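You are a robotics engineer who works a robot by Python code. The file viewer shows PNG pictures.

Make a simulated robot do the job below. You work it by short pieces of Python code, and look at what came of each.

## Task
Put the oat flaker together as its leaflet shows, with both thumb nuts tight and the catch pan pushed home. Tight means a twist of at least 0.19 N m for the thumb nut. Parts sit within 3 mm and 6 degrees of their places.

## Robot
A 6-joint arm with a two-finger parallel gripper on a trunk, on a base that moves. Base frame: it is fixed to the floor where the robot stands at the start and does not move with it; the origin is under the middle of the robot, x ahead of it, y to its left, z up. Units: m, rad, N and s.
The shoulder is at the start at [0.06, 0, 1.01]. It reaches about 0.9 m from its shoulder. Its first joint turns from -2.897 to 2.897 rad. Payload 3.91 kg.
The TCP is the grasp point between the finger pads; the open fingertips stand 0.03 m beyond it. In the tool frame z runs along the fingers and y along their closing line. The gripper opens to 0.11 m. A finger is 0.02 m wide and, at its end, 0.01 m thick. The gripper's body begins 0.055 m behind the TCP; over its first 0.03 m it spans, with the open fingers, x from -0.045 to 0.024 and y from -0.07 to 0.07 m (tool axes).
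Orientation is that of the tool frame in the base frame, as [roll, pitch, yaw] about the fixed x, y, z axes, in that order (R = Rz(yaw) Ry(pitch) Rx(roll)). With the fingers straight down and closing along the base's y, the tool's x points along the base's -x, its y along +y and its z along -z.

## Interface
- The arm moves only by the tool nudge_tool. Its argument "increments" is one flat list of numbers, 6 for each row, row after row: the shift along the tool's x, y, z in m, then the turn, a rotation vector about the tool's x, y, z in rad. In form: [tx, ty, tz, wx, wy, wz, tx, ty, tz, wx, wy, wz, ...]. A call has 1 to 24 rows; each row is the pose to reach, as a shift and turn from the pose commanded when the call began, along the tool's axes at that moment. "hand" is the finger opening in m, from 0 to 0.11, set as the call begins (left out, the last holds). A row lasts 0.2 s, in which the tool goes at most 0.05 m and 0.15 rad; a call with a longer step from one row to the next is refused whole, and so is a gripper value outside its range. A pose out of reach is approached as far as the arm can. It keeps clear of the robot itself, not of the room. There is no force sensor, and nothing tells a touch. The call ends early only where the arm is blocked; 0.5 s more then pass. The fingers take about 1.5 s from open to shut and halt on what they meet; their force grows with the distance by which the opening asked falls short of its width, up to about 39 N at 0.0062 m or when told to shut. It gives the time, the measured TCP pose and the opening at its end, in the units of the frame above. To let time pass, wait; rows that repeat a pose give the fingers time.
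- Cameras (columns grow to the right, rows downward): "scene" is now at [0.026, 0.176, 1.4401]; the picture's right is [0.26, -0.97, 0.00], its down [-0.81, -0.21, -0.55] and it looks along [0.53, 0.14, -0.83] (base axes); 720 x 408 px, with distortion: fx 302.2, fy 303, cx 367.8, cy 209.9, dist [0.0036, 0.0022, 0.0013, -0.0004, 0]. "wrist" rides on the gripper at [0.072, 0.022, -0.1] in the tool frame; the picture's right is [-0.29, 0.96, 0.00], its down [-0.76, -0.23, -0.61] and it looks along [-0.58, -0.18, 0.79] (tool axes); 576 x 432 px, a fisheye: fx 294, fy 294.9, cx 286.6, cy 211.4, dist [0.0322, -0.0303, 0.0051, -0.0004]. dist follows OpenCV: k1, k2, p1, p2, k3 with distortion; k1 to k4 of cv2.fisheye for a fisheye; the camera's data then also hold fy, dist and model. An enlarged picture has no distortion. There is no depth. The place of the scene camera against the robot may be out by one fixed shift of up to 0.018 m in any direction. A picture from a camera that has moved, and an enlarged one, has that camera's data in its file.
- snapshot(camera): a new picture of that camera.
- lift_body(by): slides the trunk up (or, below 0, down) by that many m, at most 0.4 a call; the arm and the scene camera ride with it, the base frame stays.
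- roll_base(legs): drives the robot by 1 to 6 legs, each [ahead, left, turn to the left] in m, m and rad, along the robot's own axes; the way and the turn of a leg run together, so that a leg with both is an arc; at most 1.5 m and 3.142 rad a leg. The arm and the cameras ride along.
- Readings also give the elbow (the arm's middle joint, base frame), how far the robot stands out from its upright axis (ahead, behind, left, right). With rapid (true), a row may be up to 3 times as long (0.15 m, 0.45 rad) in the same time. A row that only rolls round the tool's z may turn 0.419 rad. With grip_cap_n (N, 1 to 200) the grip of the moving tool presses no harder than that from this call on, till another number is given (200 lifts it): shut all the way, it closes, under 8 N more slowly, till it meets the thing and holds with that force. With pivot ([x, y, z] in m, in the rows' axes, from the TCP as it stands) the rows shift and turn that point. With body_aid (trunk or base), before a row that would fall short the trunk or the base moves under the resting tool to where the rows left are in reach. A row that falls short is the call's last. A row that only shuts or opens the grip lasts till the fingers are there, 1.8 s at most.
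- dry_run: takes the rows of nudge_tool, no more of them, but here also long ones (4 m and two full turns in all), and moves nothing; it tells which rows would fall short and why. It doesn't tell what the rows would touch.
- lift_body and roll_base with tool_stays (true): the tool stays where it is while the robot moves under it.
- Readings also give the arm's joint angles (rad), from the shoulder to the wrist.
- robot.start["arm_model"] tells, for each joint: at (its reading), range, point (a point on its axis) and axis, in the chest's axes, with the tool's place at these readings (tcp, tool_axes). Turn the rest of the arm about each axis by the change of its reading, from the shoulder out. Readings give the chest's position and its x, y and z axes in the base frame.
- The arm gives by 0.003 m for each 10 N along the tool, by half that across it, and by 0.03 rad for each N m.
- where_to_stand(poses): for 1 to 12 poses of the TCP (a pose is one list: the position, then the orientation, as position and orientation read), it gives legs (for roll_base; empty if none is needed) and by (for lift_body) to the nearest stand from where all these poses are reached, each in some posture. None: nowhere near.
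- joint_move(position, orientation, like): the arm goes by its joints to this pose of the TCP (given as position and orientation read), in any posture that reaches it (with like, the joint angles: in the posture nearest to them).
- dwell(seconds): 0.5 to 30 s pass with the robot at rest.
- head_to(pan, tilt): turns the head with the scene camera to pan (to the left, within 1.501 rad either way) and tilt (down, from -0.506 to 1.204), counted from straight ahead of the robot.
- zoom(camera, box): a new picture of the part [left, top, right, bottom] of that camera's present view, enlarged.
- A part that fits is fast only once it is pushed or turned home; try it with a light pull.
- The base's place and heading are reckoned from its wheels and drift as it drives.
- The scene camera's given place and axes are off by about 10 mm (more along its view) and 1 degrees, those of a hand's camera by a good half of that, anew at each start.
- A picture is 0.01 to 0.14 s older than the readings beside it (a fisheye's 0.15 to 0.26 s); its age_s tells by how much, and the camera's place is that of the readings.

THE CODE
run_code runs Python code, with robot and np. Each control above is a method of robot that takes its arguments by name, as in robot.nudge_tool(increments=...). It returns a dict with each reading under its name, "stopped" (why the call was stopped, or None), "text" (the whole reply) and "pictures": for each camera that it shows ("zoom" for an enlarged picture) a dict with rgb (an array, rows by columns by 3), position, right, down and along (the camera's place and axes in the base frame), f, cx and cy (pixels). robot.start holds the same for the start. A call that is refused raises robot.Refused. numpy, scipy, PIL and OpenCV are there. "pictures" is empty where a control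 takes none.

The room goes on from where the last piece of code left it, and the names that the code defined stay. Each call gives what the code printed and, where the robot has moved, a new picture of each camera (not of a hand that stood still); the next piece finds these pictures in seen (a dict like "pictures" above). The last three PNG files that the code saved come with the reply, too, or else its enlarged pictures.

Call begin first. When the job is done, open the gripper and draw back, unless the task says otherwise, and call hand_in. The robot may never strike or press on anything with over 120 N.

Request:
begin()

```text
The code runs in /workdir/runs/start0.
t: 0.0
position: [0.382, -0.1125, 1.2198]
orientation: [3.141, -0.001, 3.141]
gripper_width: 0.1101
joint angles: [0.337, 0.099, 0.0, 1.236, 0.0, 1.806, -0.337]
elbow: [0.0678, 0.0023, 1.3768]
trunk travel left (down, up): [-0.45, 0.14]
robot x, y, heading: [-0.0008, 0.0029, -0.002]
stands out: [0.431, 0.296, 0.296, 0.296]
chest position: [0.0001, -0.0004, 1.0098]
chest axes: [[1.0, 0.0, -0.0002], [0.0, 1.0, -0.0003], [0.0002, 0.0003, 1.0]]
head pan, tilt: [0.26, 0.988]
at 0 s; pictures: scene, wrist
```

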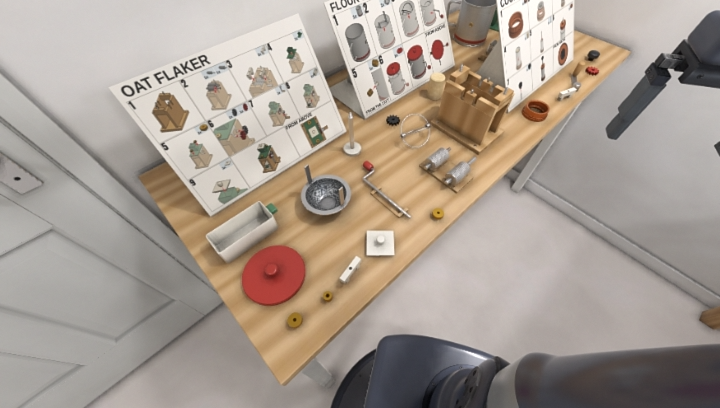

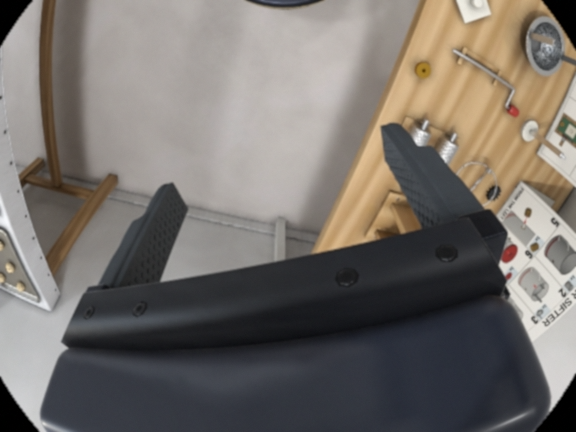

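```python
import numpy as np, cv2
from PIL import Image
print(robot.start.keys())
print(robot.start['arm_model'])
print({k:(v if k!='rgb' else v.shape) for k,v in robot.start['pictures']['scene'].items()})
z=robot.zoom(camera='scene', box=[100,10,360,220])
print(z['text'])
print({k:(v if k!='rgb' else v.shape) for k,v in z['pictures']['zoom'].items()})
```

```text
dict_keys(['stopped', 'text', 't', 'position', 'orientation', 'gripper_width', 'joint angles', 'elbow', 'trunk travel left (down, up)', 'robot x, y, heading', 'stands out', 'chest position', 'chest axes', 'head pan, tilt', 'pictures', 'arm_model'])
{'at': [0.3365, 0.10018, 0.0, 1.23534, 0.0, 1.80607, -0.3365], 'range': [[-2.86234, 2.86234], [-1.46608, 2.05949], [0.0, 0.0], [0.03491, 2.6529], [-2.86234, 2.86234], [-2.00713, 2.00713], [-3.00197, 3.00197]], 'point': [[0.0598, -0.0002, -0.1655], [0.0598, -0.0003, 0.0002], [0.0701, -0.0039, 0.1088], [0.0659, -0.0026, 0.3654], [0.1712, -0.0394, 0.3613], [0.3809, -0.1128, 0.4145], [0.3809, -0.1127, 0.3445]], 'axis': [[0.0002, 0.0003, -1.0], [0.3302, 0.9439, 0.0003], [0.0, 0.0, 0.0], [0.3302, 0.9439, 0.0003], [0.9179, -0.3212, 0.2332], [0.3302, 0.9439, 0.0003], [0.0002, 0.0003, -1.0]], 'slides': [False, False, False, False, False, False, False], 'tcp': [0.3809, -0.1127, 0.2095], 'tool_axes': [[-1.0, 0.0, -0.0002], [0.0, 1.0, 0.0003], [0.0002, 0.0003, -1.0]]}
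{'position': array([0.026 , 0.176 , 1.4401]), 'right': array([ 2.570e-01, -9.664e-01,  2.000e-04]), 'down': array([-0.8067, -0.2146, -0.5505]), 'along': array([ 0.5321,  0.1413, -0.8348]), 'f': 302.2, 'cx': 367.8, 'cy': 209.9, 'fy': 303.0, 'dist': array([ 0.0036,  0.0022,  0.0013, -0.0004,  0.    ]), 'model': 'radial', 'age_s': 0.087, 'rgb': (408, 720, 3)}
1.96 times; it has an f, cx and cy of its own
{'position': array([0.026 , 0.176 , 1.4401]), 'right': array([ 2.570e-01, -9.664e-01,  2.000e-04]), 'down': array([-0.8067, -0.2146, -0.5505]), 'along': array([ 0.5321,  0.1413, -0.8348]), 'f': 593.3, 'cx': 628.9, 'cy': 391.5, 'age_s': 0.087, 'rgb': (411, 720, 3)}
at 0 s; pictures: 002_zoom.png
```

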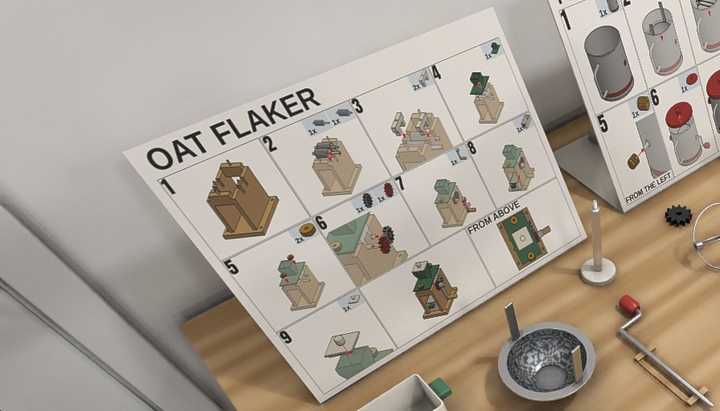

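```python
def zs(box, name=None, cam='scene'):
    z=robot.zoom(camera=cam, box=[float(b) for b in box])
    p=z['pictures']['zoom']
    if name: Image.fromarray(p['rgb']).save(name)
    return p
a=zs([135,80,255,148]);b=zs([210,35,330,103]);c=zs([160,115,280,183])
```

```text
at 0 s; pictures: 003_zoom.png, 004_zoom.png, 005_zoom.png
```

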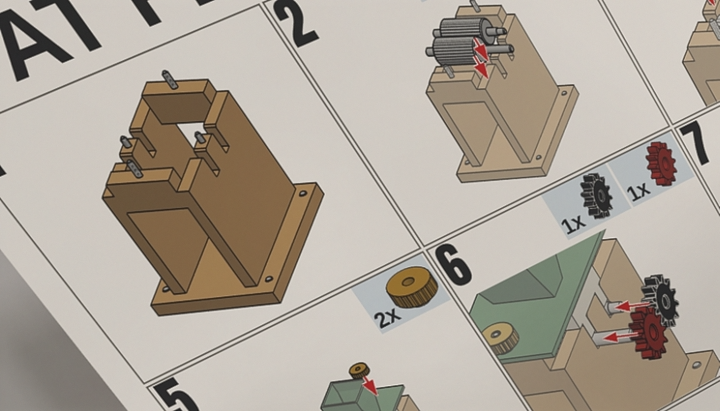

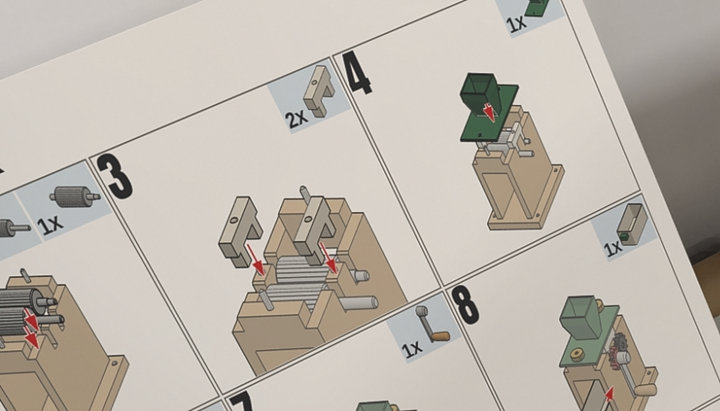

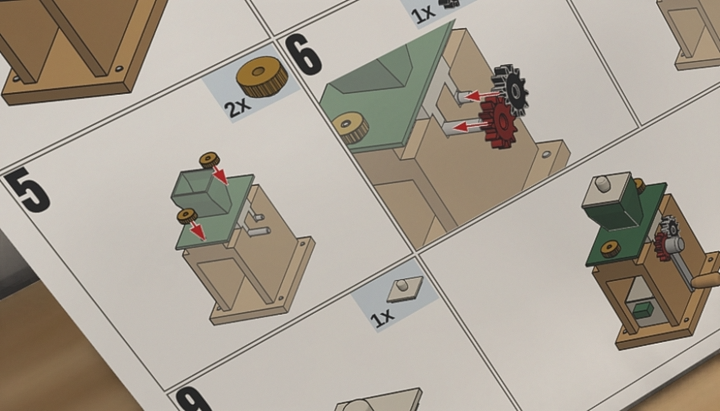

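```python
def camR(p): return np.stack([p['right'],p['down'],p['along']],1)
def mosaic(box, scale=6, cam='scene', step=(112,60), size=(120,68)):
    # returns virtual pinhole picture covering box (in orig px approx) at given scale
    x0,y0,x1,y1=box
    ps=[]
    y=y0
    while True:
        x=x0
        while True:
            xx=min(x,720-size[0]); yy=min(y,408-size[1])
            ps.append(zs([xx,yy,xx+size[0],yy+size[1]],cam=cam))
            if x+size[0]>=x1: break
            x+=step[0]
        if y+size[1]>=y1: break
        y+=step[1]
    f=302.2*scale
    W=int((x1-x0)*scale);H=int((y1-y0)*scale)
    cx=(367.8-x0)*scale; cy=(209.9-y0)*scale
    out=np.zeros((H,W,3),np.uint8)
    K=np.array([[f,0,cx],[0,f,cy],[0,0,1]])
    R0=camR(ps[0])
    for p in ps:
        Kp=np.array([[p['f'],0,p['cx']],[0,p['f'],p['cy']],[0,0,1]])
        Hm=K@R0.T@camR(p)@np.linalg.inv(Kp)
        w=cv2.warpPerspective(p['rgb'],Hm,(W,H))
        m=np.zeros(p['rgb'].shape[:2],np.uint8); m[3:-3,3:-3]=255
        m=cv2.warpPerspective(m,Hm,(W,H))>250
        out[m]=w[m]
    q=dict(ps[0]); q.update(rgb=out,f=f,cx=cx,cy=cy)
    return q
import time
t=time.time()
M=mosaic([105,10,350,220])
print(time.time()-t)
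def o2m(pt,box,s=6): return [(pt[0]-box[0])*s,(pt[1]-box[1])*s]
src=np.float32([o2m(p,[105,10]) for p in [(110,87),(299,14),(346,131),(210,216)]])
dst=np.float32([[0,0],[1800,0],[1800,1300],[0,1300]])
Hm=cv2.getPerspectiveTransform(src,dst)
L=cv2.warpPerspective(M['rgb'],Hm,(1800,1300),flags=cv2.INTER_CUBIC)
Image.fromarray(L).save('leaflet.png')
```

```text
7.5522377490997314
at 0 s; pictures: leaflet.png
```

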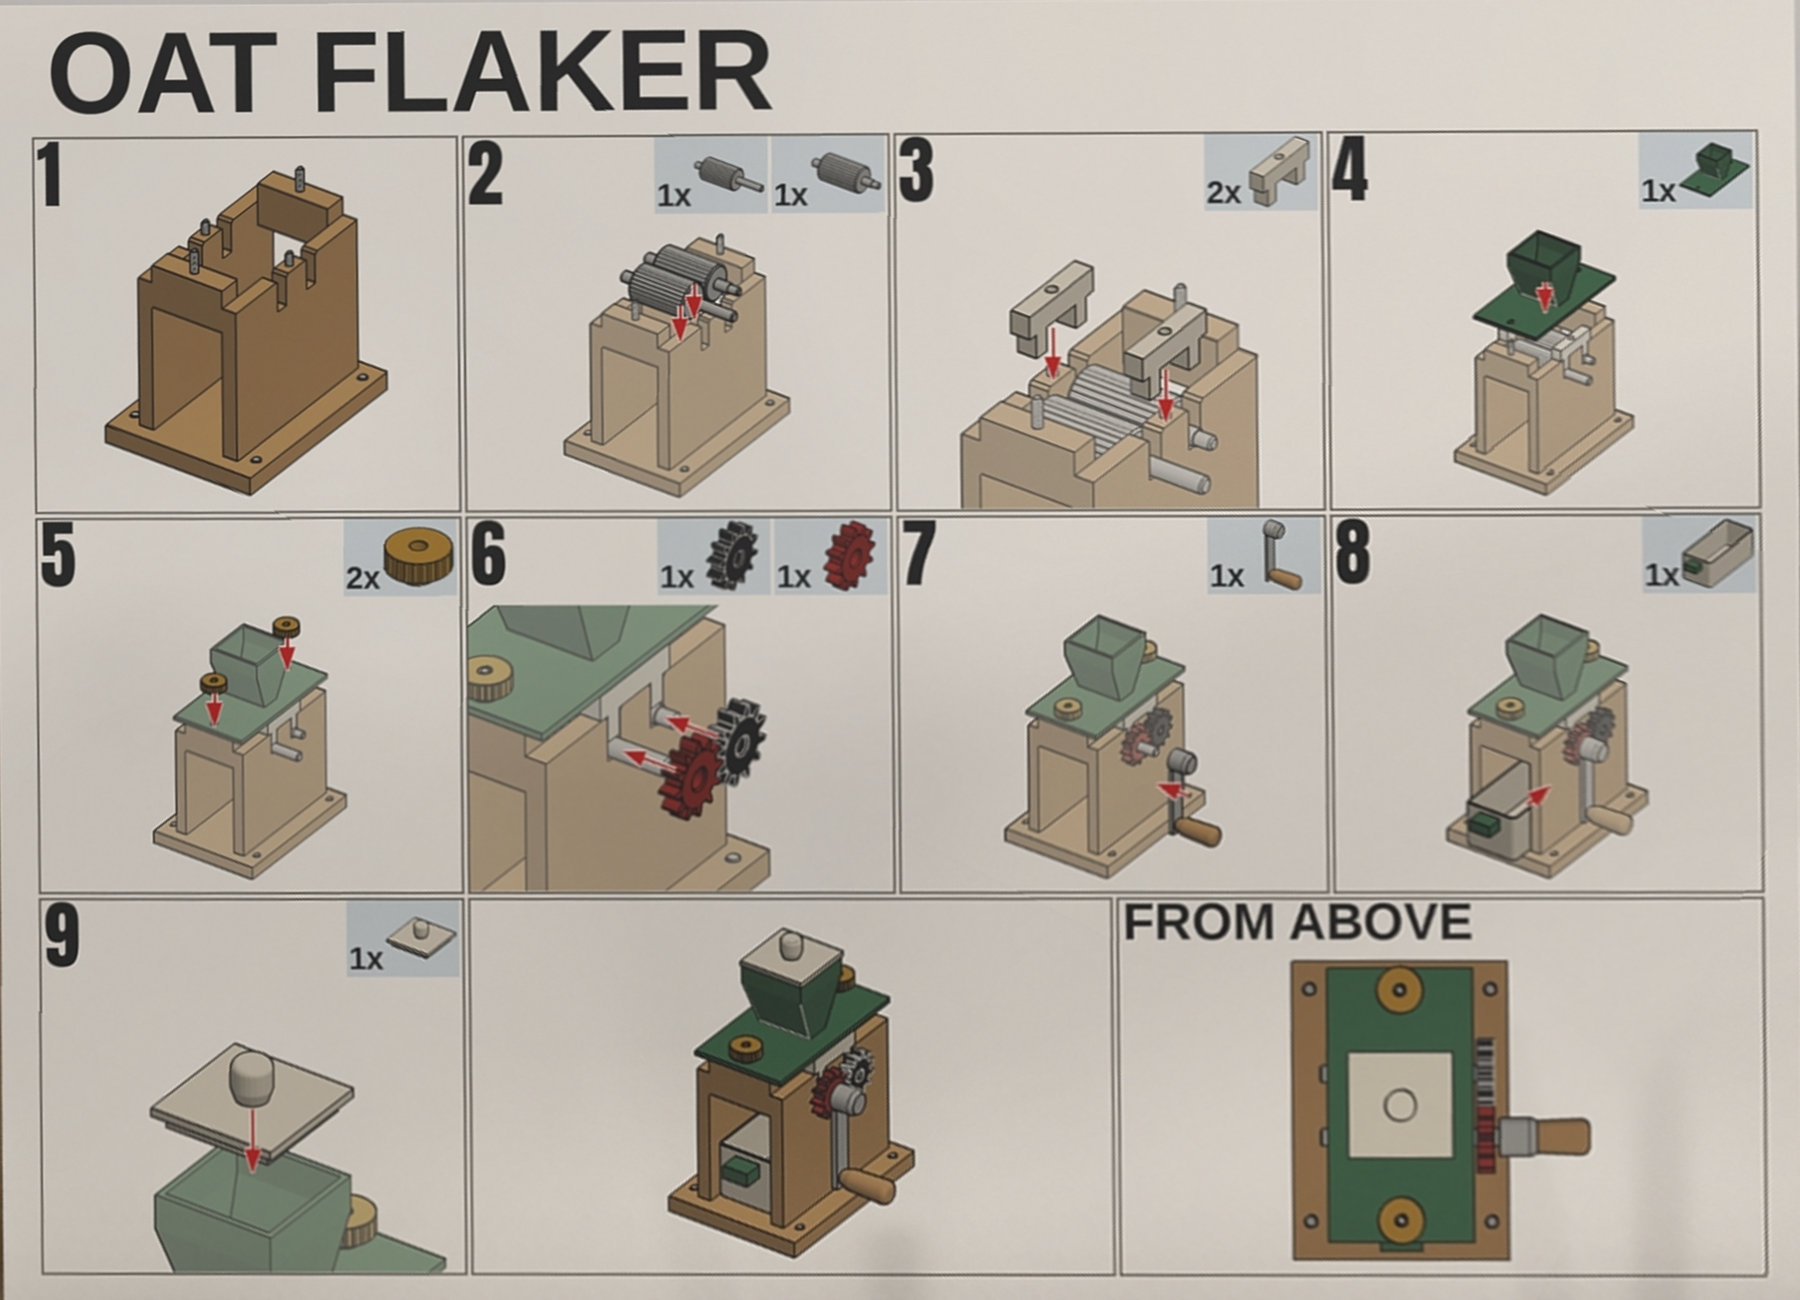

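```python
T1=mosaic([195,140,470,345]); Image.fromarray(T1['rgb']).save('t1.png')
T2=mosaic([380,0,640,200]); Image.fromarray(T2['rgb']).save('t2.png')
```

```text
at 0 s; pictures: t1.png, t2.png
```

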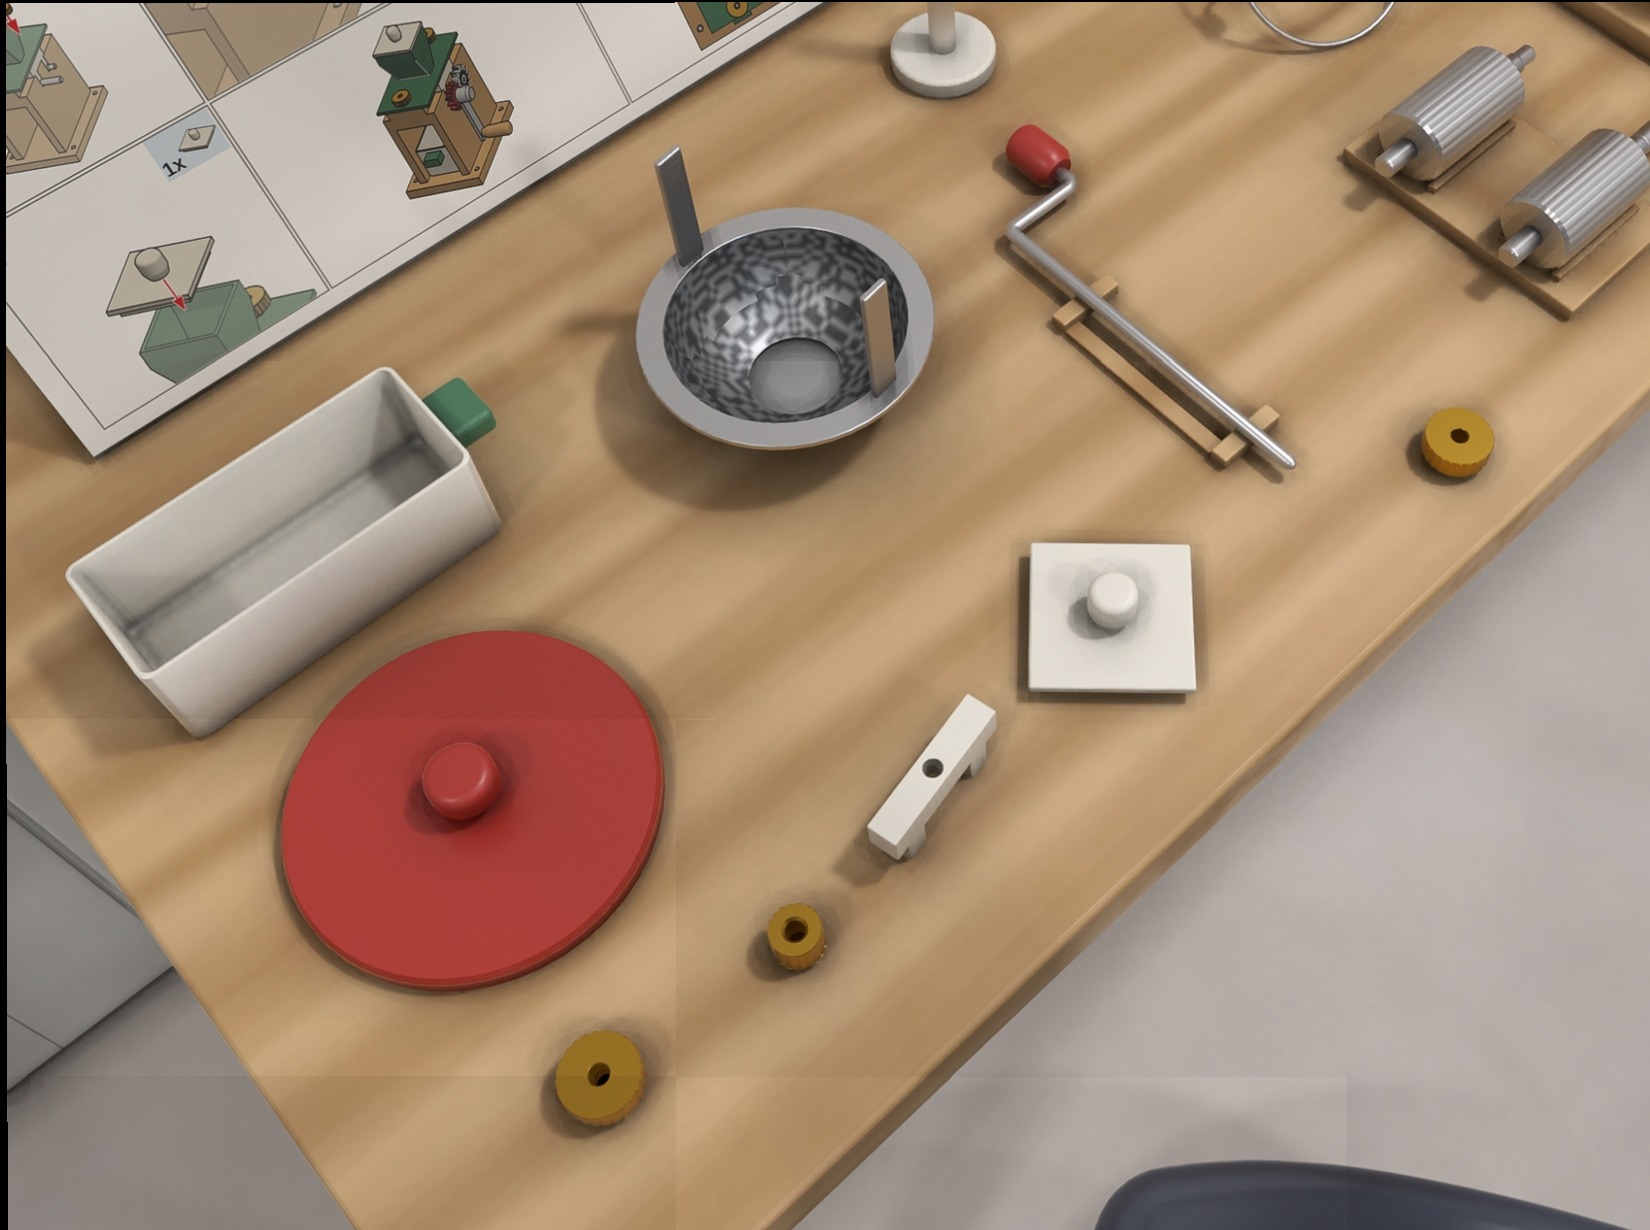

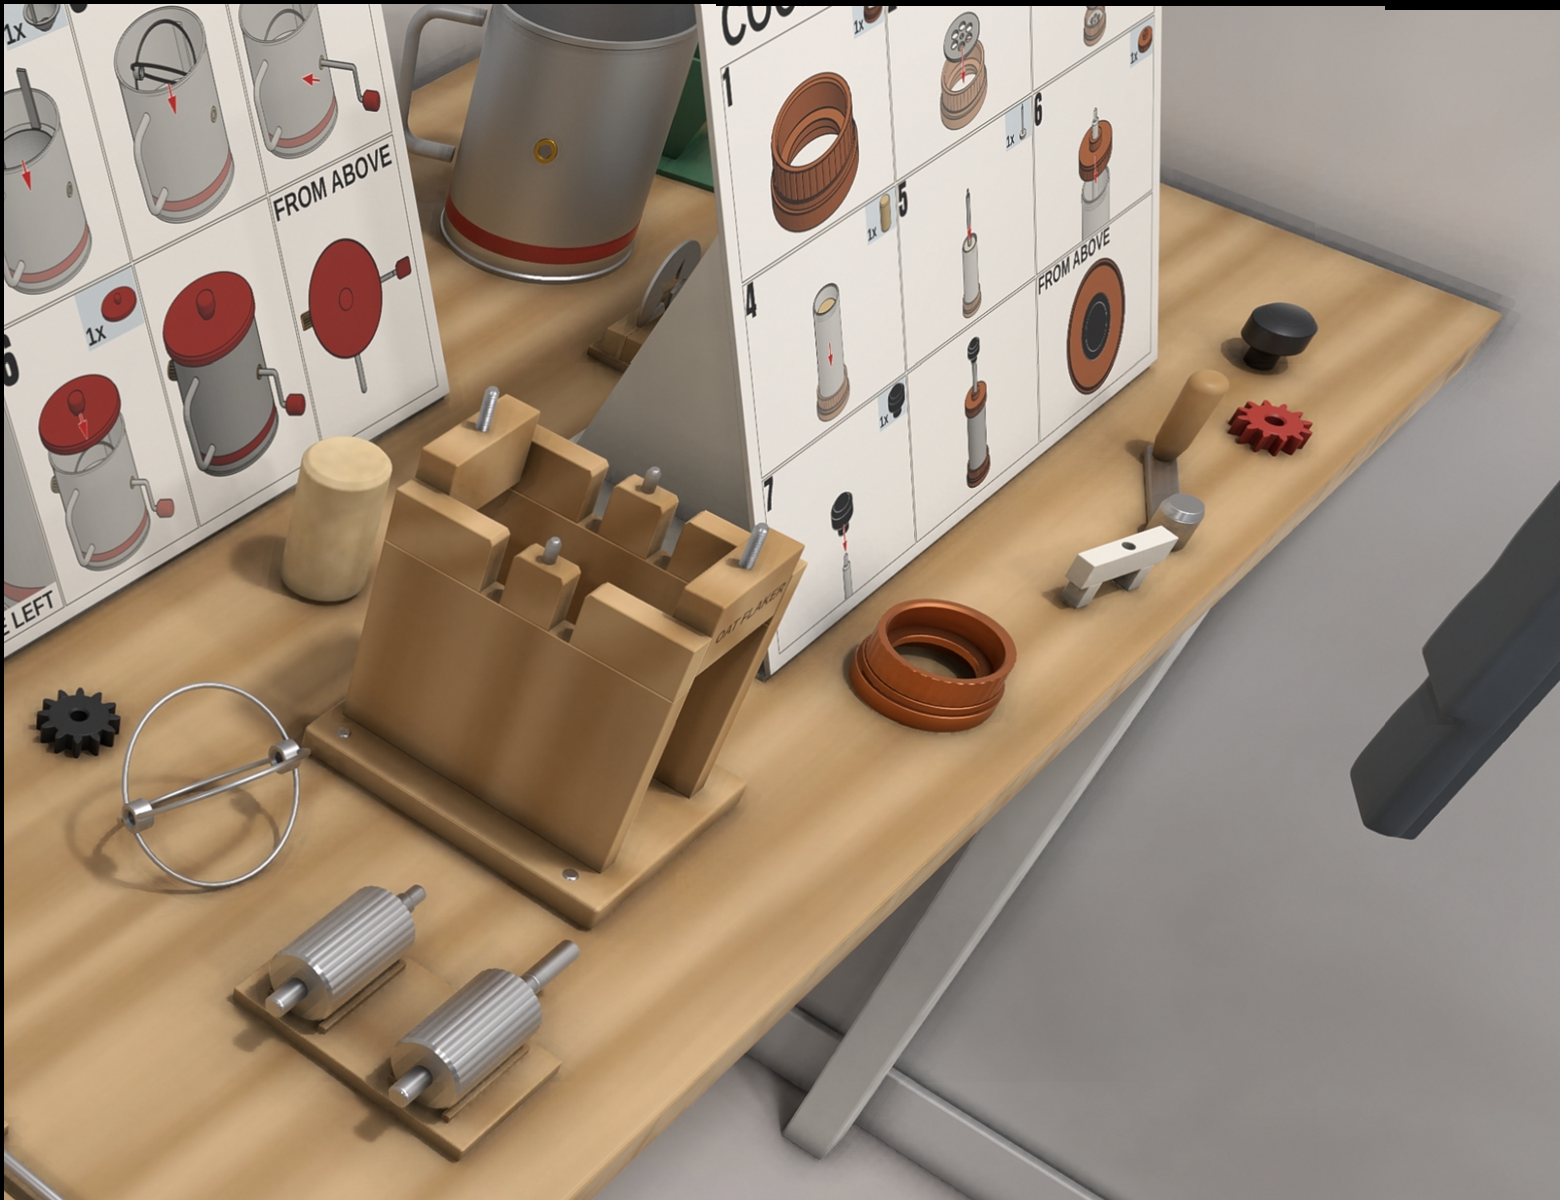

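```python
pics={}
ims=[]
for pan,tilt in [(-1.2,0.7),(-0.4,0.6),(0.3,0.6),(1.2,0.7)]:
    r=robot.head_to(pan=pan,tilt=tilt)
    p=r['pictures'].get('scene')
    if p is None: p=robot.snapshot(camera='scene')['pictures']['scene']
    pics[(pan,tilt)]=p; ims.append(p['rgb'])
    print(p['position'],p['along'])
print(r['text'])
Image.fromarray(np.vstack([np.hstack(ims[:2]),np.hstack(ims[2:])])).save('look.png')
```

```text
[-0.0199  0.0504  1.4689] [ 0.2758 -0.7131 -0.6446]
[0.0469 0.1083 1.4801] [ 0.76   -0.32   -0.5657]
[0.0508 0.1872 1.4801] [ 0.7881  0.2424 -0.5658]
[-0.0198  0.2559  1.4688] [ 0.2769  0.7117 -0.6456]
t: 6.6
position: [0.382, -0.1125, 1.2198]
orientation: [3.141, -0.001, 3.141]
gripper_width: 0.1101
joint angles: [0.337, 0.099, 0.0, 1.236, 0.0, 1.806, -0.337]
elbow: [0.0678, 0.0023, 1.3768]
trunk travel left (down, up): [-0.45, 0.14]
robot x, y, heading: [-0.0008, 0.0029, -0.002]
stands out: [0.431, 0.296, 0.296, 0.296]
chest position: [0.0001, -0.0004, 1.0098]
chest axes: [[1.0, 0.0, -0.0002], [0.0, 1.0, -0.0003], [0.0002, 0.0003, 1.0]]
head pan, tilt: [1.199, 0.702]
at 7 s; pictures: scene, wrist, look.png
```

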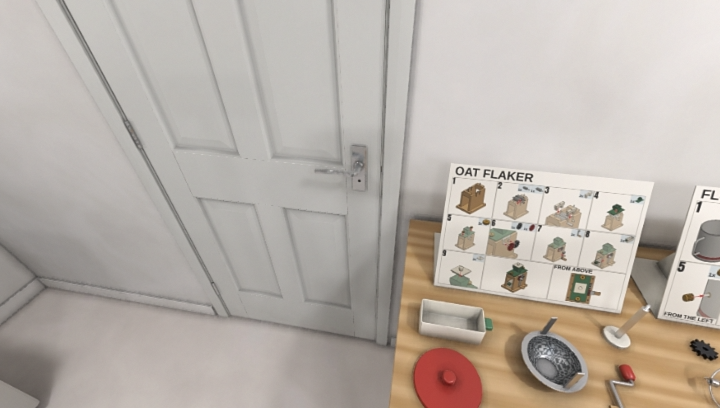

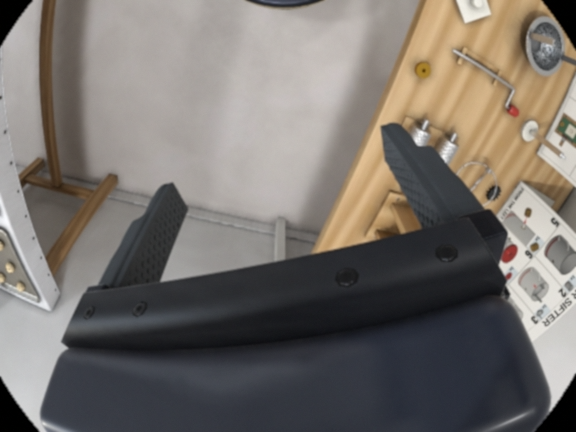

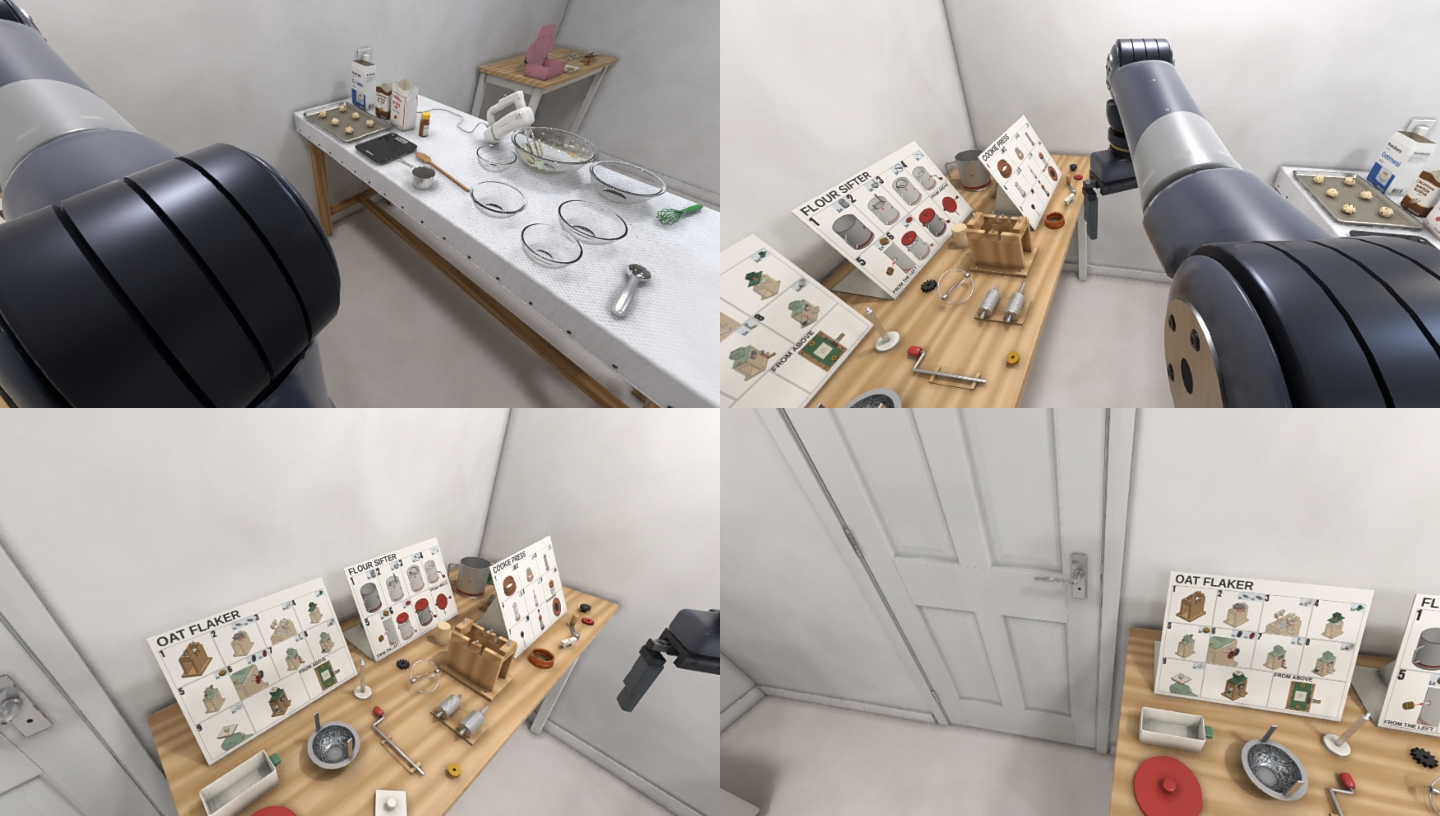

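```python
from scipy.spatial.transform import Rotation as Rot
from scipy.optimize import least_squares
np.set_printoptions(precision=4,suppress=True,linewidth=160)
def camR(p):
    R=np.stack([p['right'],p['down'],p['along']],1)
    u,_,vt=np.linalg.svd(R); return u@vt
def Kof(p): return np.array([[p['f'],0,p['cx']],[0,p.get('fy',p['f']),p['cy']],[0,0,1.]])
def rayc(p,uv):
    uv=np.array(uv,float).reshape(-1,1,2)
    m=p.get('model')
    if m is None or 'dist' not in p: n=cv2.undistortPoints(uv,Kof(p),None)
    elif 'fish' in m: n=cv2.fisheye.undistortPoints(uv,Kof(p),np.array(p['dist'],float))
    else: n=cv2.undistortPoints(uv,Kof(p),np.array(p['dist'],float))
    n=n.reshape(-1,2); d=np.c_[n,np.ones(len(n))]
    return d/np.linalg.norm(d,axis=1,keepdims=True)
def ray(p,uv):
    d=rayc(p,uv)@camR(p).T
    return d[0] if np.ndim(uv)==1 else d
def onz(p,uv,z):
    d=ray(p,uv); o=np.array(p['position'])
    return o+d*((z-o[2])/d[...,2])[...,None] if d.ndim>1 else o+d*(z-o[2])/d[2]
def proj(p,X):
    X=np.array(X,float); one=X.ndim==1; X=X.reshape(-1,3)
    c=(X-p['position'])@camR(p)
    m=p.get('model')
    if m is None or 'dist' not in p:
        uv=(c/c[:,2:])@Kof(p).T; uv=uv[:,:2]
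    elif 'fish' in m:
        r=np.hypot(c[:,0],c[:,1])+1e-12; th=np.arctan2(r,c[:,2]); k=p['dist']
        td=th*(1+k[0]*th**2+k[1]*th**4+k[2]*th**6+k[3]*th**8)
        uv=np.c_[p['f']*td*c[:,0]/r+p['cx'],p['fy']*td*c[:,1]/r+p['cy']]
    else:
        uv=cv2.projectPoints(c,np.zeros(3),np.zeros(3),Kof(p),np.array(p['dist'],float))[0].reshape(-1,2)
    return uv[0] if one else uv
def tri(obs):
    A=np.zeros((3,3));b=np.zeros(3)
    for p,uv in obs:
        d=ray(p,uv);P=np.eye(3)-np.outer(d,d);A+=P;b+=P@p['position']
    X=np.linalg.solve(A,b)
    return X,[np.round(proj(p,X)-uv,1) for p,uv in obs]
S0=robot.start['pictures']['scene'];W0=robot.start['pictures']['wrist']
print(W0['model'],W0['position'])
print(tri([(S0,(437,213)),(W0,(423,70))]))
print(tri([(S0,(393,120)),(W0,(494,192))]))
print(tri([(S0,(368,165)),(W0,(513,111))]))
for uv in [(282,385),(140,175),(630,50)]: print(onz(S0,uv,0.80))
```

```text
fisheye [ 0.3109 -0.0912  1.3186]
(array([0.4499, 0.1146, 0.8253]), [array([0.4, 0.9]), array([1.1, 0.9])])
(array([0.7662, 0.2925, 0.8163]), [array([-0.1, -0.7]), array([-0.5, -0.8])])
(array([0.5567, 0.3167, 0.8287]), [array([-0.1, -0.5]), array([-0.4, -0.5])])
[0.0234 0.3378 0.8   ]
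[0.3847 0.9163 0.8   ]
[ 1.4125 -0.5072  0.8   ]
at 7 s; pictures: none, as the robot has not moved
```

```python
def topview(p,z,xr,yr,res=0.002,grid=0.1,O=np.zeros(2),ang=0):
    xs=np.arange(xr[0],xr[1],res);ys=np.arange(yr[1],yr[0],-res)
    X,Y=np.meshgrid(xs,ys)
    c,s=np.cos(ang),np.sin(ang)
    P=np.c_[O[0]+c*X.ravel()-s*Y.ravel(),O[1]+s*X.ravel()+c*Y.ravel(),np.full(X.size,z)]
    uv=proj(p,P).astype(np.float32)
    bad=((P-p['position'])@p['along'])<0.02
    uv[bad]=-10
    im=cv2.remap(p['rgb'],uv[:,0].reshape(X.shape),uv[:,1].reshape(X.shape),cv2.INTER_CUBIC)
    if grid:
        ov=im.copy()
        for g in np.arange(np.ceil(xr[0]/grid)*grid,xr[1],grid):
            u=int(round((g-xr[0])/res));cv2.line(ov,(u,0),(u,im.shape[0]),(0,0,255),1)
        for g in np.arange(np.ceil(yr[0]/grid)*grid,yr[1],grid):
            v=int(round((yr[1]-g)/res));cv2.line(ov,(0,v),(im.shape[1],v),(0,0,255),1)
        im=cv2.addWeighted(im,0.7,ov,0.3,0)
        for g in np.arange(np.ceil(xr[0]/grid)*grid,xr[1],grid):
            u=int(round((g-xr[0])/res));cv2.putText(im,'%.3g'%round(g,4),(u+1,10),0,0.35,(0,0,255),1)
        for g in np.arange(np.ceil(yr[0]/grid)*grid,yr[1],grid):
            v=int(round((yr[1]-g)/res));cv2.putText(im,'%.3g'%round(g,4),(0,v-2),0,0.35,(0,0,255),1)
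    return im
def save(im,name): Image.fromarray(im).save(name)
save(topview(S0,0.81,(-0.3,2.0),(-0.8,1.1)),'top.png')
save(topview(pics[(-1.2,0.7)],0.78,(-0.8,1.5),(-2.0,0.1),0.003),'top2.png')
```

```text
at 7 s; pictures: top.png, top2.png
```

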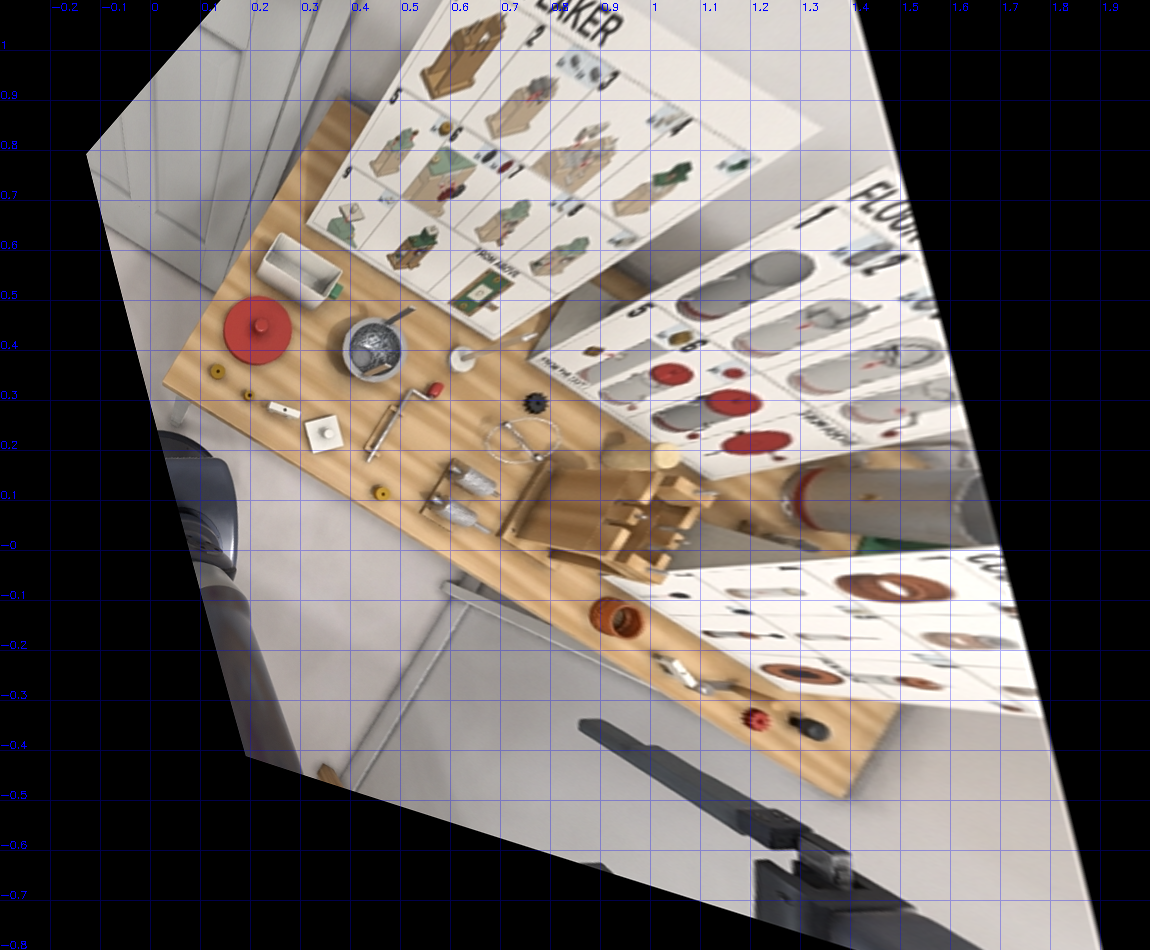

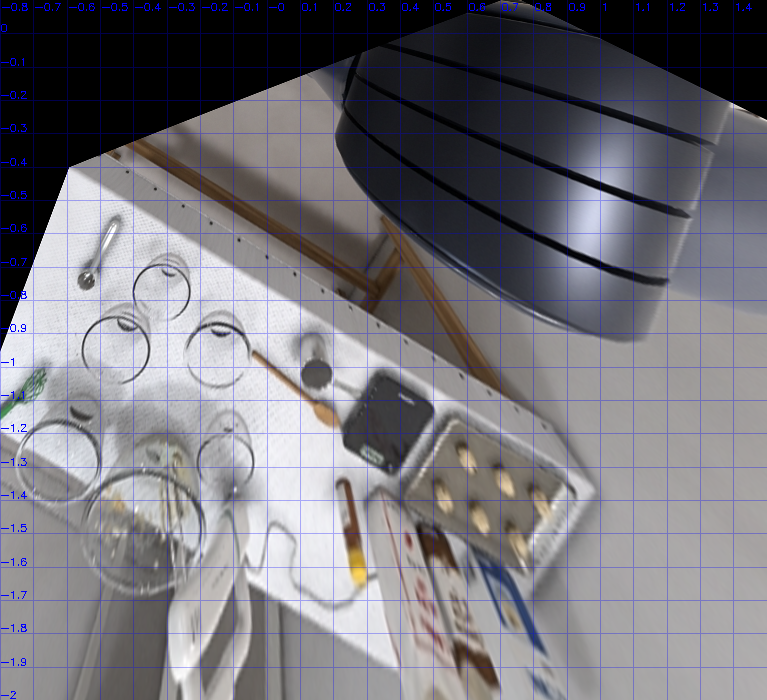

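```python
TA=np.radians(-31.3); TO=np.array([0.025,0.335,0])
RT=Rot.from_euler('z',TA).as_matrix()
def b2t(X): return (np.array(X)-TO)@RT
def t2b(X): return np.array(X)@RT.T+TO
pa=pics[(-1.2,0.7)];pb=pics[(-0.4,0.6)];pc=pics[(0.3,0.6)];pd=pics[(1.2,0.7)]
X,e=tri([(pa,(295,113)),(W0,(48,309)),(pb,(1283-720,166))]);print(b2t(X),e)
X,e=tri([(pa,(295,113)),(W0,(58,290))]);print(b2t(X),e)
X,e=tri([(S0,(110,87)),(pd,(451,163)),(pc,(147,638-408))]);print(b2t(X),e)
for uv in [(300,125),(450,250),(690,400)]: print(b2t(onz(pa,uv,0.85)))
for uv in [(395,408),(413,219)]: print(b2t(onz(pd,uv,0.81)))
# floor line of end wall
for uv in [(1090-720,278),(1160-720,283)]: print(b2t(onz(pb,uv,0.0)))
```

```text
[ 1.2936 -0.7786  0.9577] [array([-1.4, -0.9]), array([ 0.7, -0.6]), array([1.8, 0.8])]
[ 1.2529 -0.7586  0.9364] [array([-0.4,  8.2]), array([-5.9,  7.8])]
[0.0853 0.5207 1.1124] [array([0.6, 0.4]), array([ 0.3, -0.9]), array([-0.2,  0.8])]
[ 1.3842 -0.8393  0.85  ]
[ 0.419  -0.7893  0.85  ]
[-0.0861 -0.8536  0.85  ]
[0.0193 0.1131 0.81  ]
[0.0201 0.6571 0.81  ]
[1.4989 0.0058 0.    ]
[ 1.5233 -0.4435 -0.    ]
at 7 s; pictures: none, as the robot has not moved
```

```python
state={}
def upd(r):
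    for k,v in r.items():
        if k not in('pictures','text'): state[k]=v
    if r.get('stopped'): print('STOPPED:',r['stopped'])
    return r
upd(r)
def base_t():
    x,y,h=state['robot x, y, heading']; q=b2t([x,y,0]); return np.array([q[0],q[1],h-TA])
def drive(u,v,h=None,**kw):
    x,y,h0=state['robot x, y, heading']
    g=t2b([u,v,0]); d=np.array([g[0]-x,g[1]-y])
    c,s=np.cos(h0),np.sin(h0); l=[float(c*d[0]+s*d[1]),float(-s*d[0]+c*d[1]),0.]
    legs=[l] if np.hypot(l[0],l[1])>0.002 else []
    if h is not None and abs(h+TA-h0)>0.003: legs.append([0,0,float(h+TA-h0)])
    r=upd(robot.roll_base(legs=legs,**kw)); print('base',base_t()); return r
upd(robot.lift_body(by=0.13))
drive(0.25,-0.38)
drive(0.85,-0.38,np.pi/2)
r=upd(robot.head_to(pan=-0.2,tilt=0.9)); print(r['text'])
```

```text
base [ 0.2547 -0.3852  0.5473]
base [ 0.8655 -0.3776  1.5683]
t: 18.1
position: [0.8599, -0.1707, 1.3491]
orientation: [-3.141, -0.001, -2.117]
gripper_width: 0.1101
joint angles: [0.337, 0.101, 0.0, 1.236, 0.0, 1.806, -0.337]
elbow: [0.6043, -0.3851, 1.5049]
trunk travel left (down, up): [-0.58, 0.01]
robot x, y, heading: [0.5684, -0.4373, 1.021]
stands out: [0.431, 0.296, 0.296, 0.296]
chest position: [0.5639, -0.4393, 1.14]
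chest axes: [[0.5209, 0.8536, -0.0002], [-0.8536, 0.5209, -0.0003], [-0.0001, 0.0003, 1.0]]
head pan, tilt: [-0.201, 0.901]
at 18 s; pictures: scene, wrist
```

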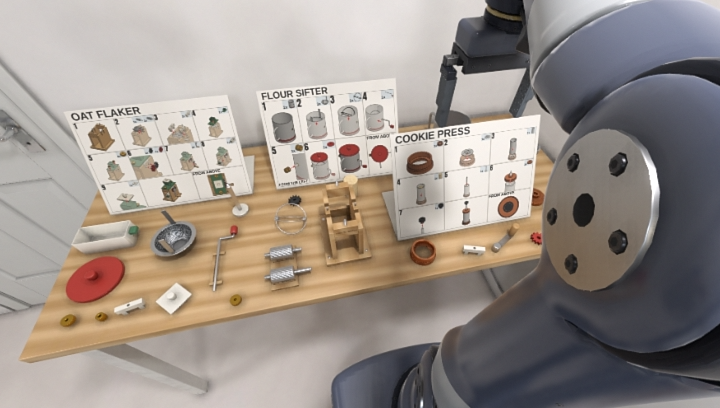

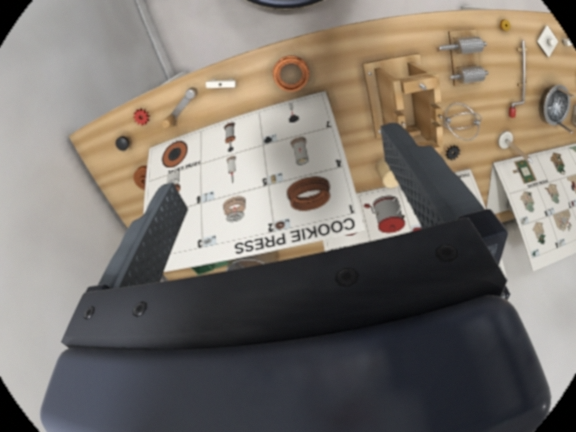

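```python
def poseB(r=None):
    r=r or state
    return np.array(r['position'],float),Rot.from_euler('xyz',r['orientation']).as_matrix()
def pose(r=None):
    p,R=poseB(r); return b2t(p),RT.T@R
def picT(p):
    q=dict(p); q['position']=b2t(p['position'])
    for k in('right','down','along'): q[k]=np.array(p[k])@RT
    return q
def Rz(a): return Rot.from_euler('z',a,degrees=True).as_matrix()
def Rx(a): return Rot.from_euler('x',a,degrees=True).as_matrix()
def Ry(a): return Rot.from_euler('y',a,degrees=True).as_matrix()
# D0: fingers down, tool x (camera side) toward -v (robot), closing along u
D0=np.array([[0,-1,0],[-1,0,0],[0,0,-1.]])
def down(yaw=0,tilt=0,side=0):
    # yaw about vertical; tilt>0: fingers lean toward the camera side(+x tool)
    return Rz(yaw)@D0@Ry(tilt)@Rx(side)
cmd=[None,None]
def sync(): cmd[0],cmd[1]=pose()
sync()
def rv(R): return Rot.from_matrix(R).as_rotvec()
def mkrows(ways,step,astep,p0,R0):
    out=[];pc,Rc=p0,R0
    for p,R in ways:
        p=np.array(p,float); w=rv(Rc.T@R)
        pure=np.hypot(w[0],w[1])<1e-4 and np.linalg.norm(p-pc)<1e-6
        n=int(max(1,np.ceil(np.linalg.norm(p-pc)/step-1e-9),np.ceil(np.linalg.norm(w)/astep-1e-9)))
        for i in range(1,n+1):
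            out.append((pc+(p-pc)*i/n,Rc@Rot.from_rotvec(w*i/n).as_matrix()))
        pc,Rc=p,R
    return out
def rel(rows,p0,R0):
    inc=[]
    for p,R in rows: inc+=list(R0.T@(p-p0))+list(rv(R0.T@R))
    return [float(x) for x in inc]
last={}
def path(ways,step=0.035,astep=0.12,hand=None,quiet=False,**kw):
    rows=mkrows(ways,step,astep,cmd[0],cmd[1])
    while rows:
        n=min(24,len(rows))
        while n>1 and max(np.linalg.norm(rv(cmd[1].T@R)) for _,R in rows[:n])>2.9: n-=1
        ch,rows=rows[:n],rows[n:]
        a=dict(kw)
        if hand is not None: a['hand']=float(hand)
        r=upd(robot.nudge_tool(increments=rel(ch,cmd[0],cmd[1]),**a)); last['r']=r
        cmd[0],cmd[1]=ch[-1]
        if r.get('stopped'):
            print(r['text']); sync(); raise RuntimeError('stopped')
    p,R=pose()
    if not quiet: print('at',p,'err mm',np.round((p-cmd[0])*1000,1),'deg',np.round(np.degrees(rv(R@cmd[1].T)),2),'w',state['gripper_width'])
    return r
def go(p=None,R=None,**kw):
    return path([(cmd[0] if p is None else p,cmd[1] if R is None else R)],**kw)
def dry(ways):
    rows=[(np.array(p,float),R) for p,R in ways]
    r=robot.dry_run(increments=rel(rows,cmd[0],cmd[1])); print(r['text']); return r
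print(pose(), cmd[1]-D0)
print(r['pictures'].keys())
dry([([1.2,0.3,1.35],down(0,0))])
dry([([1.3,0.45,1.35],down(0,0))])
```

```text
(array([0.9761, 0.0016, 1.3491]), array([[ 0.0001, -1.    ,  0.0006],
       [-1.    , -0.0001, -0.001 ],
       [ 0.001 , -0.0006, -1.    ]])) [[ 0.0001  0.      0.0006]
 [ 0.     -0.0001 -0.001 ]
 [ 0.001  -0.0006  0.    ]]
dict_keys([])
would fall short: row 1 (row 1: joint 5 at its end (1 is at the shoulder); short by 0.177 m and 0.0 rad; no clear posture reaches the last pose from here; it does with the base 0.3 m ahead and 0.0 to the left; with body_aid the robot looks for a place from which the rows are in reach)
would fall short: row 1 (row 1: joint 5 at its end (1 is at the shoulder); short by 0.359 m and 0.0 rad; no clear posture reaches the last pose from here; it does with the base 0.318 m ahead and -0.318 to the left; with body_aid the robot looks for a place from which the rows are in reach)
at 18 s; pictures: scene, wrist
```

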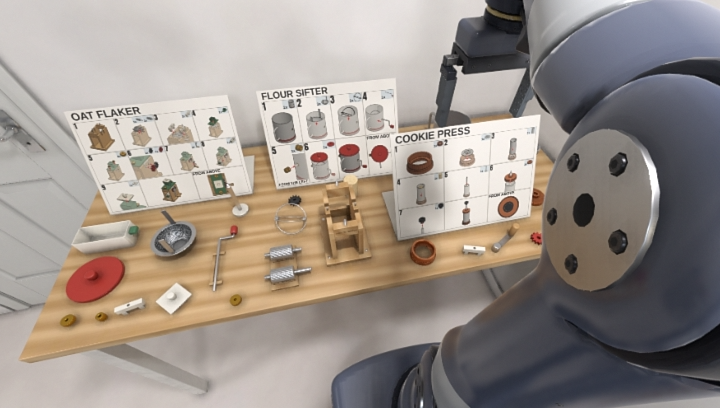

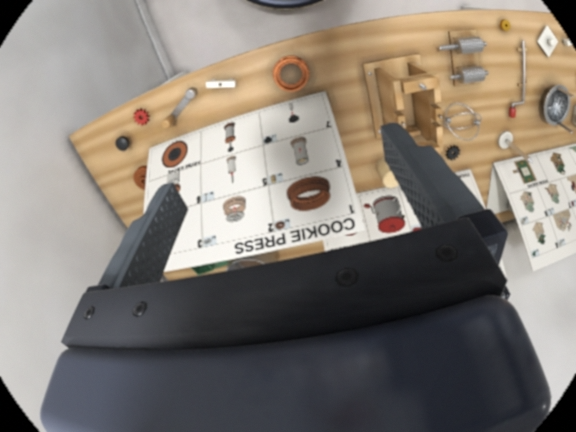

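```python
AM=robot.start['arm_model']
JI=[0,1,3,4,5,6]
q0=np.array(AM['at']);AX=np.array(AM['axis']);PT=np.array(AM['point']);RG=np.array(AM['range'])
TCP0=np.array(AM['tcp']);TR0=np.array(AM['tool_axes']).T
def fkc(q):
    R=np.eye(3);t=np.zeros(3);pts={}
    for i in JI:
        pts[i]=R@PT[i]+t
        Ri=Rot.from_rotvec(AX[i]/np.linalg.norm(AX[i])*(q[i]-q0[i])).as_matrix()
        t=R@(PT[i]-Ri@PT[i])+t;R=R@Ri
    return R@TCP0+t,R@TR0,pts
def chestT(st=None):
    st=st or state
    return b2t(st['chest position']),RT.T@np.array(st['chest axes']).T
def chest_at(u,v,h,z): return np.array([u,v,z]),Rz(np.degrees(h))
def fk(q,ch=None):
    c,Rc=ch or chestT(); p,R,pts=fkc(q)
    return c+Rc@p,Rc@R,{k:c+Rc@v for k,v in pts.items()}
def ik(p,R,qi=None,ch=None):
    qi=np.array(state['joint angles'] if qi is None else qi,float)
    def full(x): q=np.zeros(7);q[JI]=x;return q
    def f(x):
        a,b,_=fk(full(x),ch); return np.r_[a-p,0.3*rv(R.T@b)]
    lo,hi=RG[JI,0]+1e-3,RG[JI,1]-1e-3
    s=least_squares(f,np.clip(qi[JI],lo+1e-4,hi-1e-4),bounds=(lo,hi))
    return full(s.x),np.linalg.norm(s.fun)
print(fk(np.array(state['joint angles']))); print(pose()); print(b2t(state['elbow']))
print(fkc(np.zeros(7)))
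```

```text
(array([ 0.9762, -0.0009,  1.349 ]), array([[-0.0016, -1.    , -0.0005],
       [-1.    ,  0.0016, -0.0013],
       [ 0.0013,  0.0005, -1.    ]]), {0: array([ 0.8631, -0.3219,  0.9745]), 1: array([ 0.8631, -0.3218,  1.1402]), 3: array([ 0.8655, -0.3154,  1.5054]), 4: array([ 0.9025, -0.2102,  1.5011]), 5: array([ 0.9763, -0.0005,  1.554 ]), 6: array([ 0.9762, -0.0007,  1.484 ])})
(array([0.9761, 0.0016, 1.3491]), array([[ 0.0001, -1.    ,  0.0006],
       [-1.    , -0.0001, -0.001 ],
       [ 0.001 , -0.0006, -1.    ]]))
[ 0.8691 -0.3143  1.5049]
(array([ 0.0598, -0.0005,  0.9052]), array([[ 1.    ,  0.    , -0.0002],
       [-0.    ,  1.    , -0.0002],
       [ 0.0002,  0.0002,  1.    ]]), {0: array([ 0.0598, -0.0002, -0.1655]), 1: array([ 0.0598, -0.0003,  0.0002]), 3: array([ 0.0297, -0.0004,  0.3642]), 4: array([ 0.0597, -0.0004,  0.4717]), 5: array([ 0.0597, -0.0005,  0.7002]), 6: array([ 0.0598, -0.0004,  0.7702])})
at 18 s; pictures: none, as the robot has not moved
```

```python
def snap(cam='wrist'):
    r=upd(robot.snapshot(camera=cam)); p=picT(r['pictures'][cam]); p['tool']=pose(r); p['cam']=cam; return p
def zoom(box,cam='wrist'):
    r=robot.zoom(camera=cam,box=[float(b) for b in box]); p=picT(r['pictures']['zoom']); p['tool']=pose(); p['cam']=cam; return p
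go([0.75,0.05,1.25],down(0,0))
go([0.72,0.05,1.15],down(0,20))
print(state['joint angles'])
w=snap(); z=zoom([144,0,432,216]); print({k:v for k,v in z.items() if k!='rgb'},z['rgb'].shape)
print({k:v for k,v in w.items() if k!='rgb'})
```

```text
at [0.7509 0.0495 1.2499] err mm [ 0.9 -0.5 -0.1] deg [-0.06 -0.15  0.  ] w 0.1101
at [0.7216 0.0505 1.1485] err mm [ 1.6  0.5 -1.5] deg [-0.17 -0.19 -0.1 ] w 0.1101
[-0.311, 0.51, 0.0, 1.37, 0.105, 1.599, 0.298]
Traceback (most recent call last):
  File "code12", line 8, in <module>
    w=snap(); z=zoom([144,0,432,216]); print({k:v for k,v in z.items() if k!='rgb'},z['rgb'].shape)
  File "code12", line 2, in snap
    r=upd(robot.snapshot(camera=cam)); p=picT(r['pictures'][cam]); p['tool']=pose(r); p['cam']=cam; return p
                                                                             ~~~~^^^
  File "code10", line 5, in pose
    p,R=poseB(r); return b2t(p),RT.T@R
        ~~~~~^^^
  File "code10", line 3, in poseB
    return np.array(r['position'],float),Rot.from_euler('xyz',r['orientation']).as_matrix()
                    ~^^^^^^^^^^^^
KeyError: 'position'
at 22 s; pictures: scene, wrist
```

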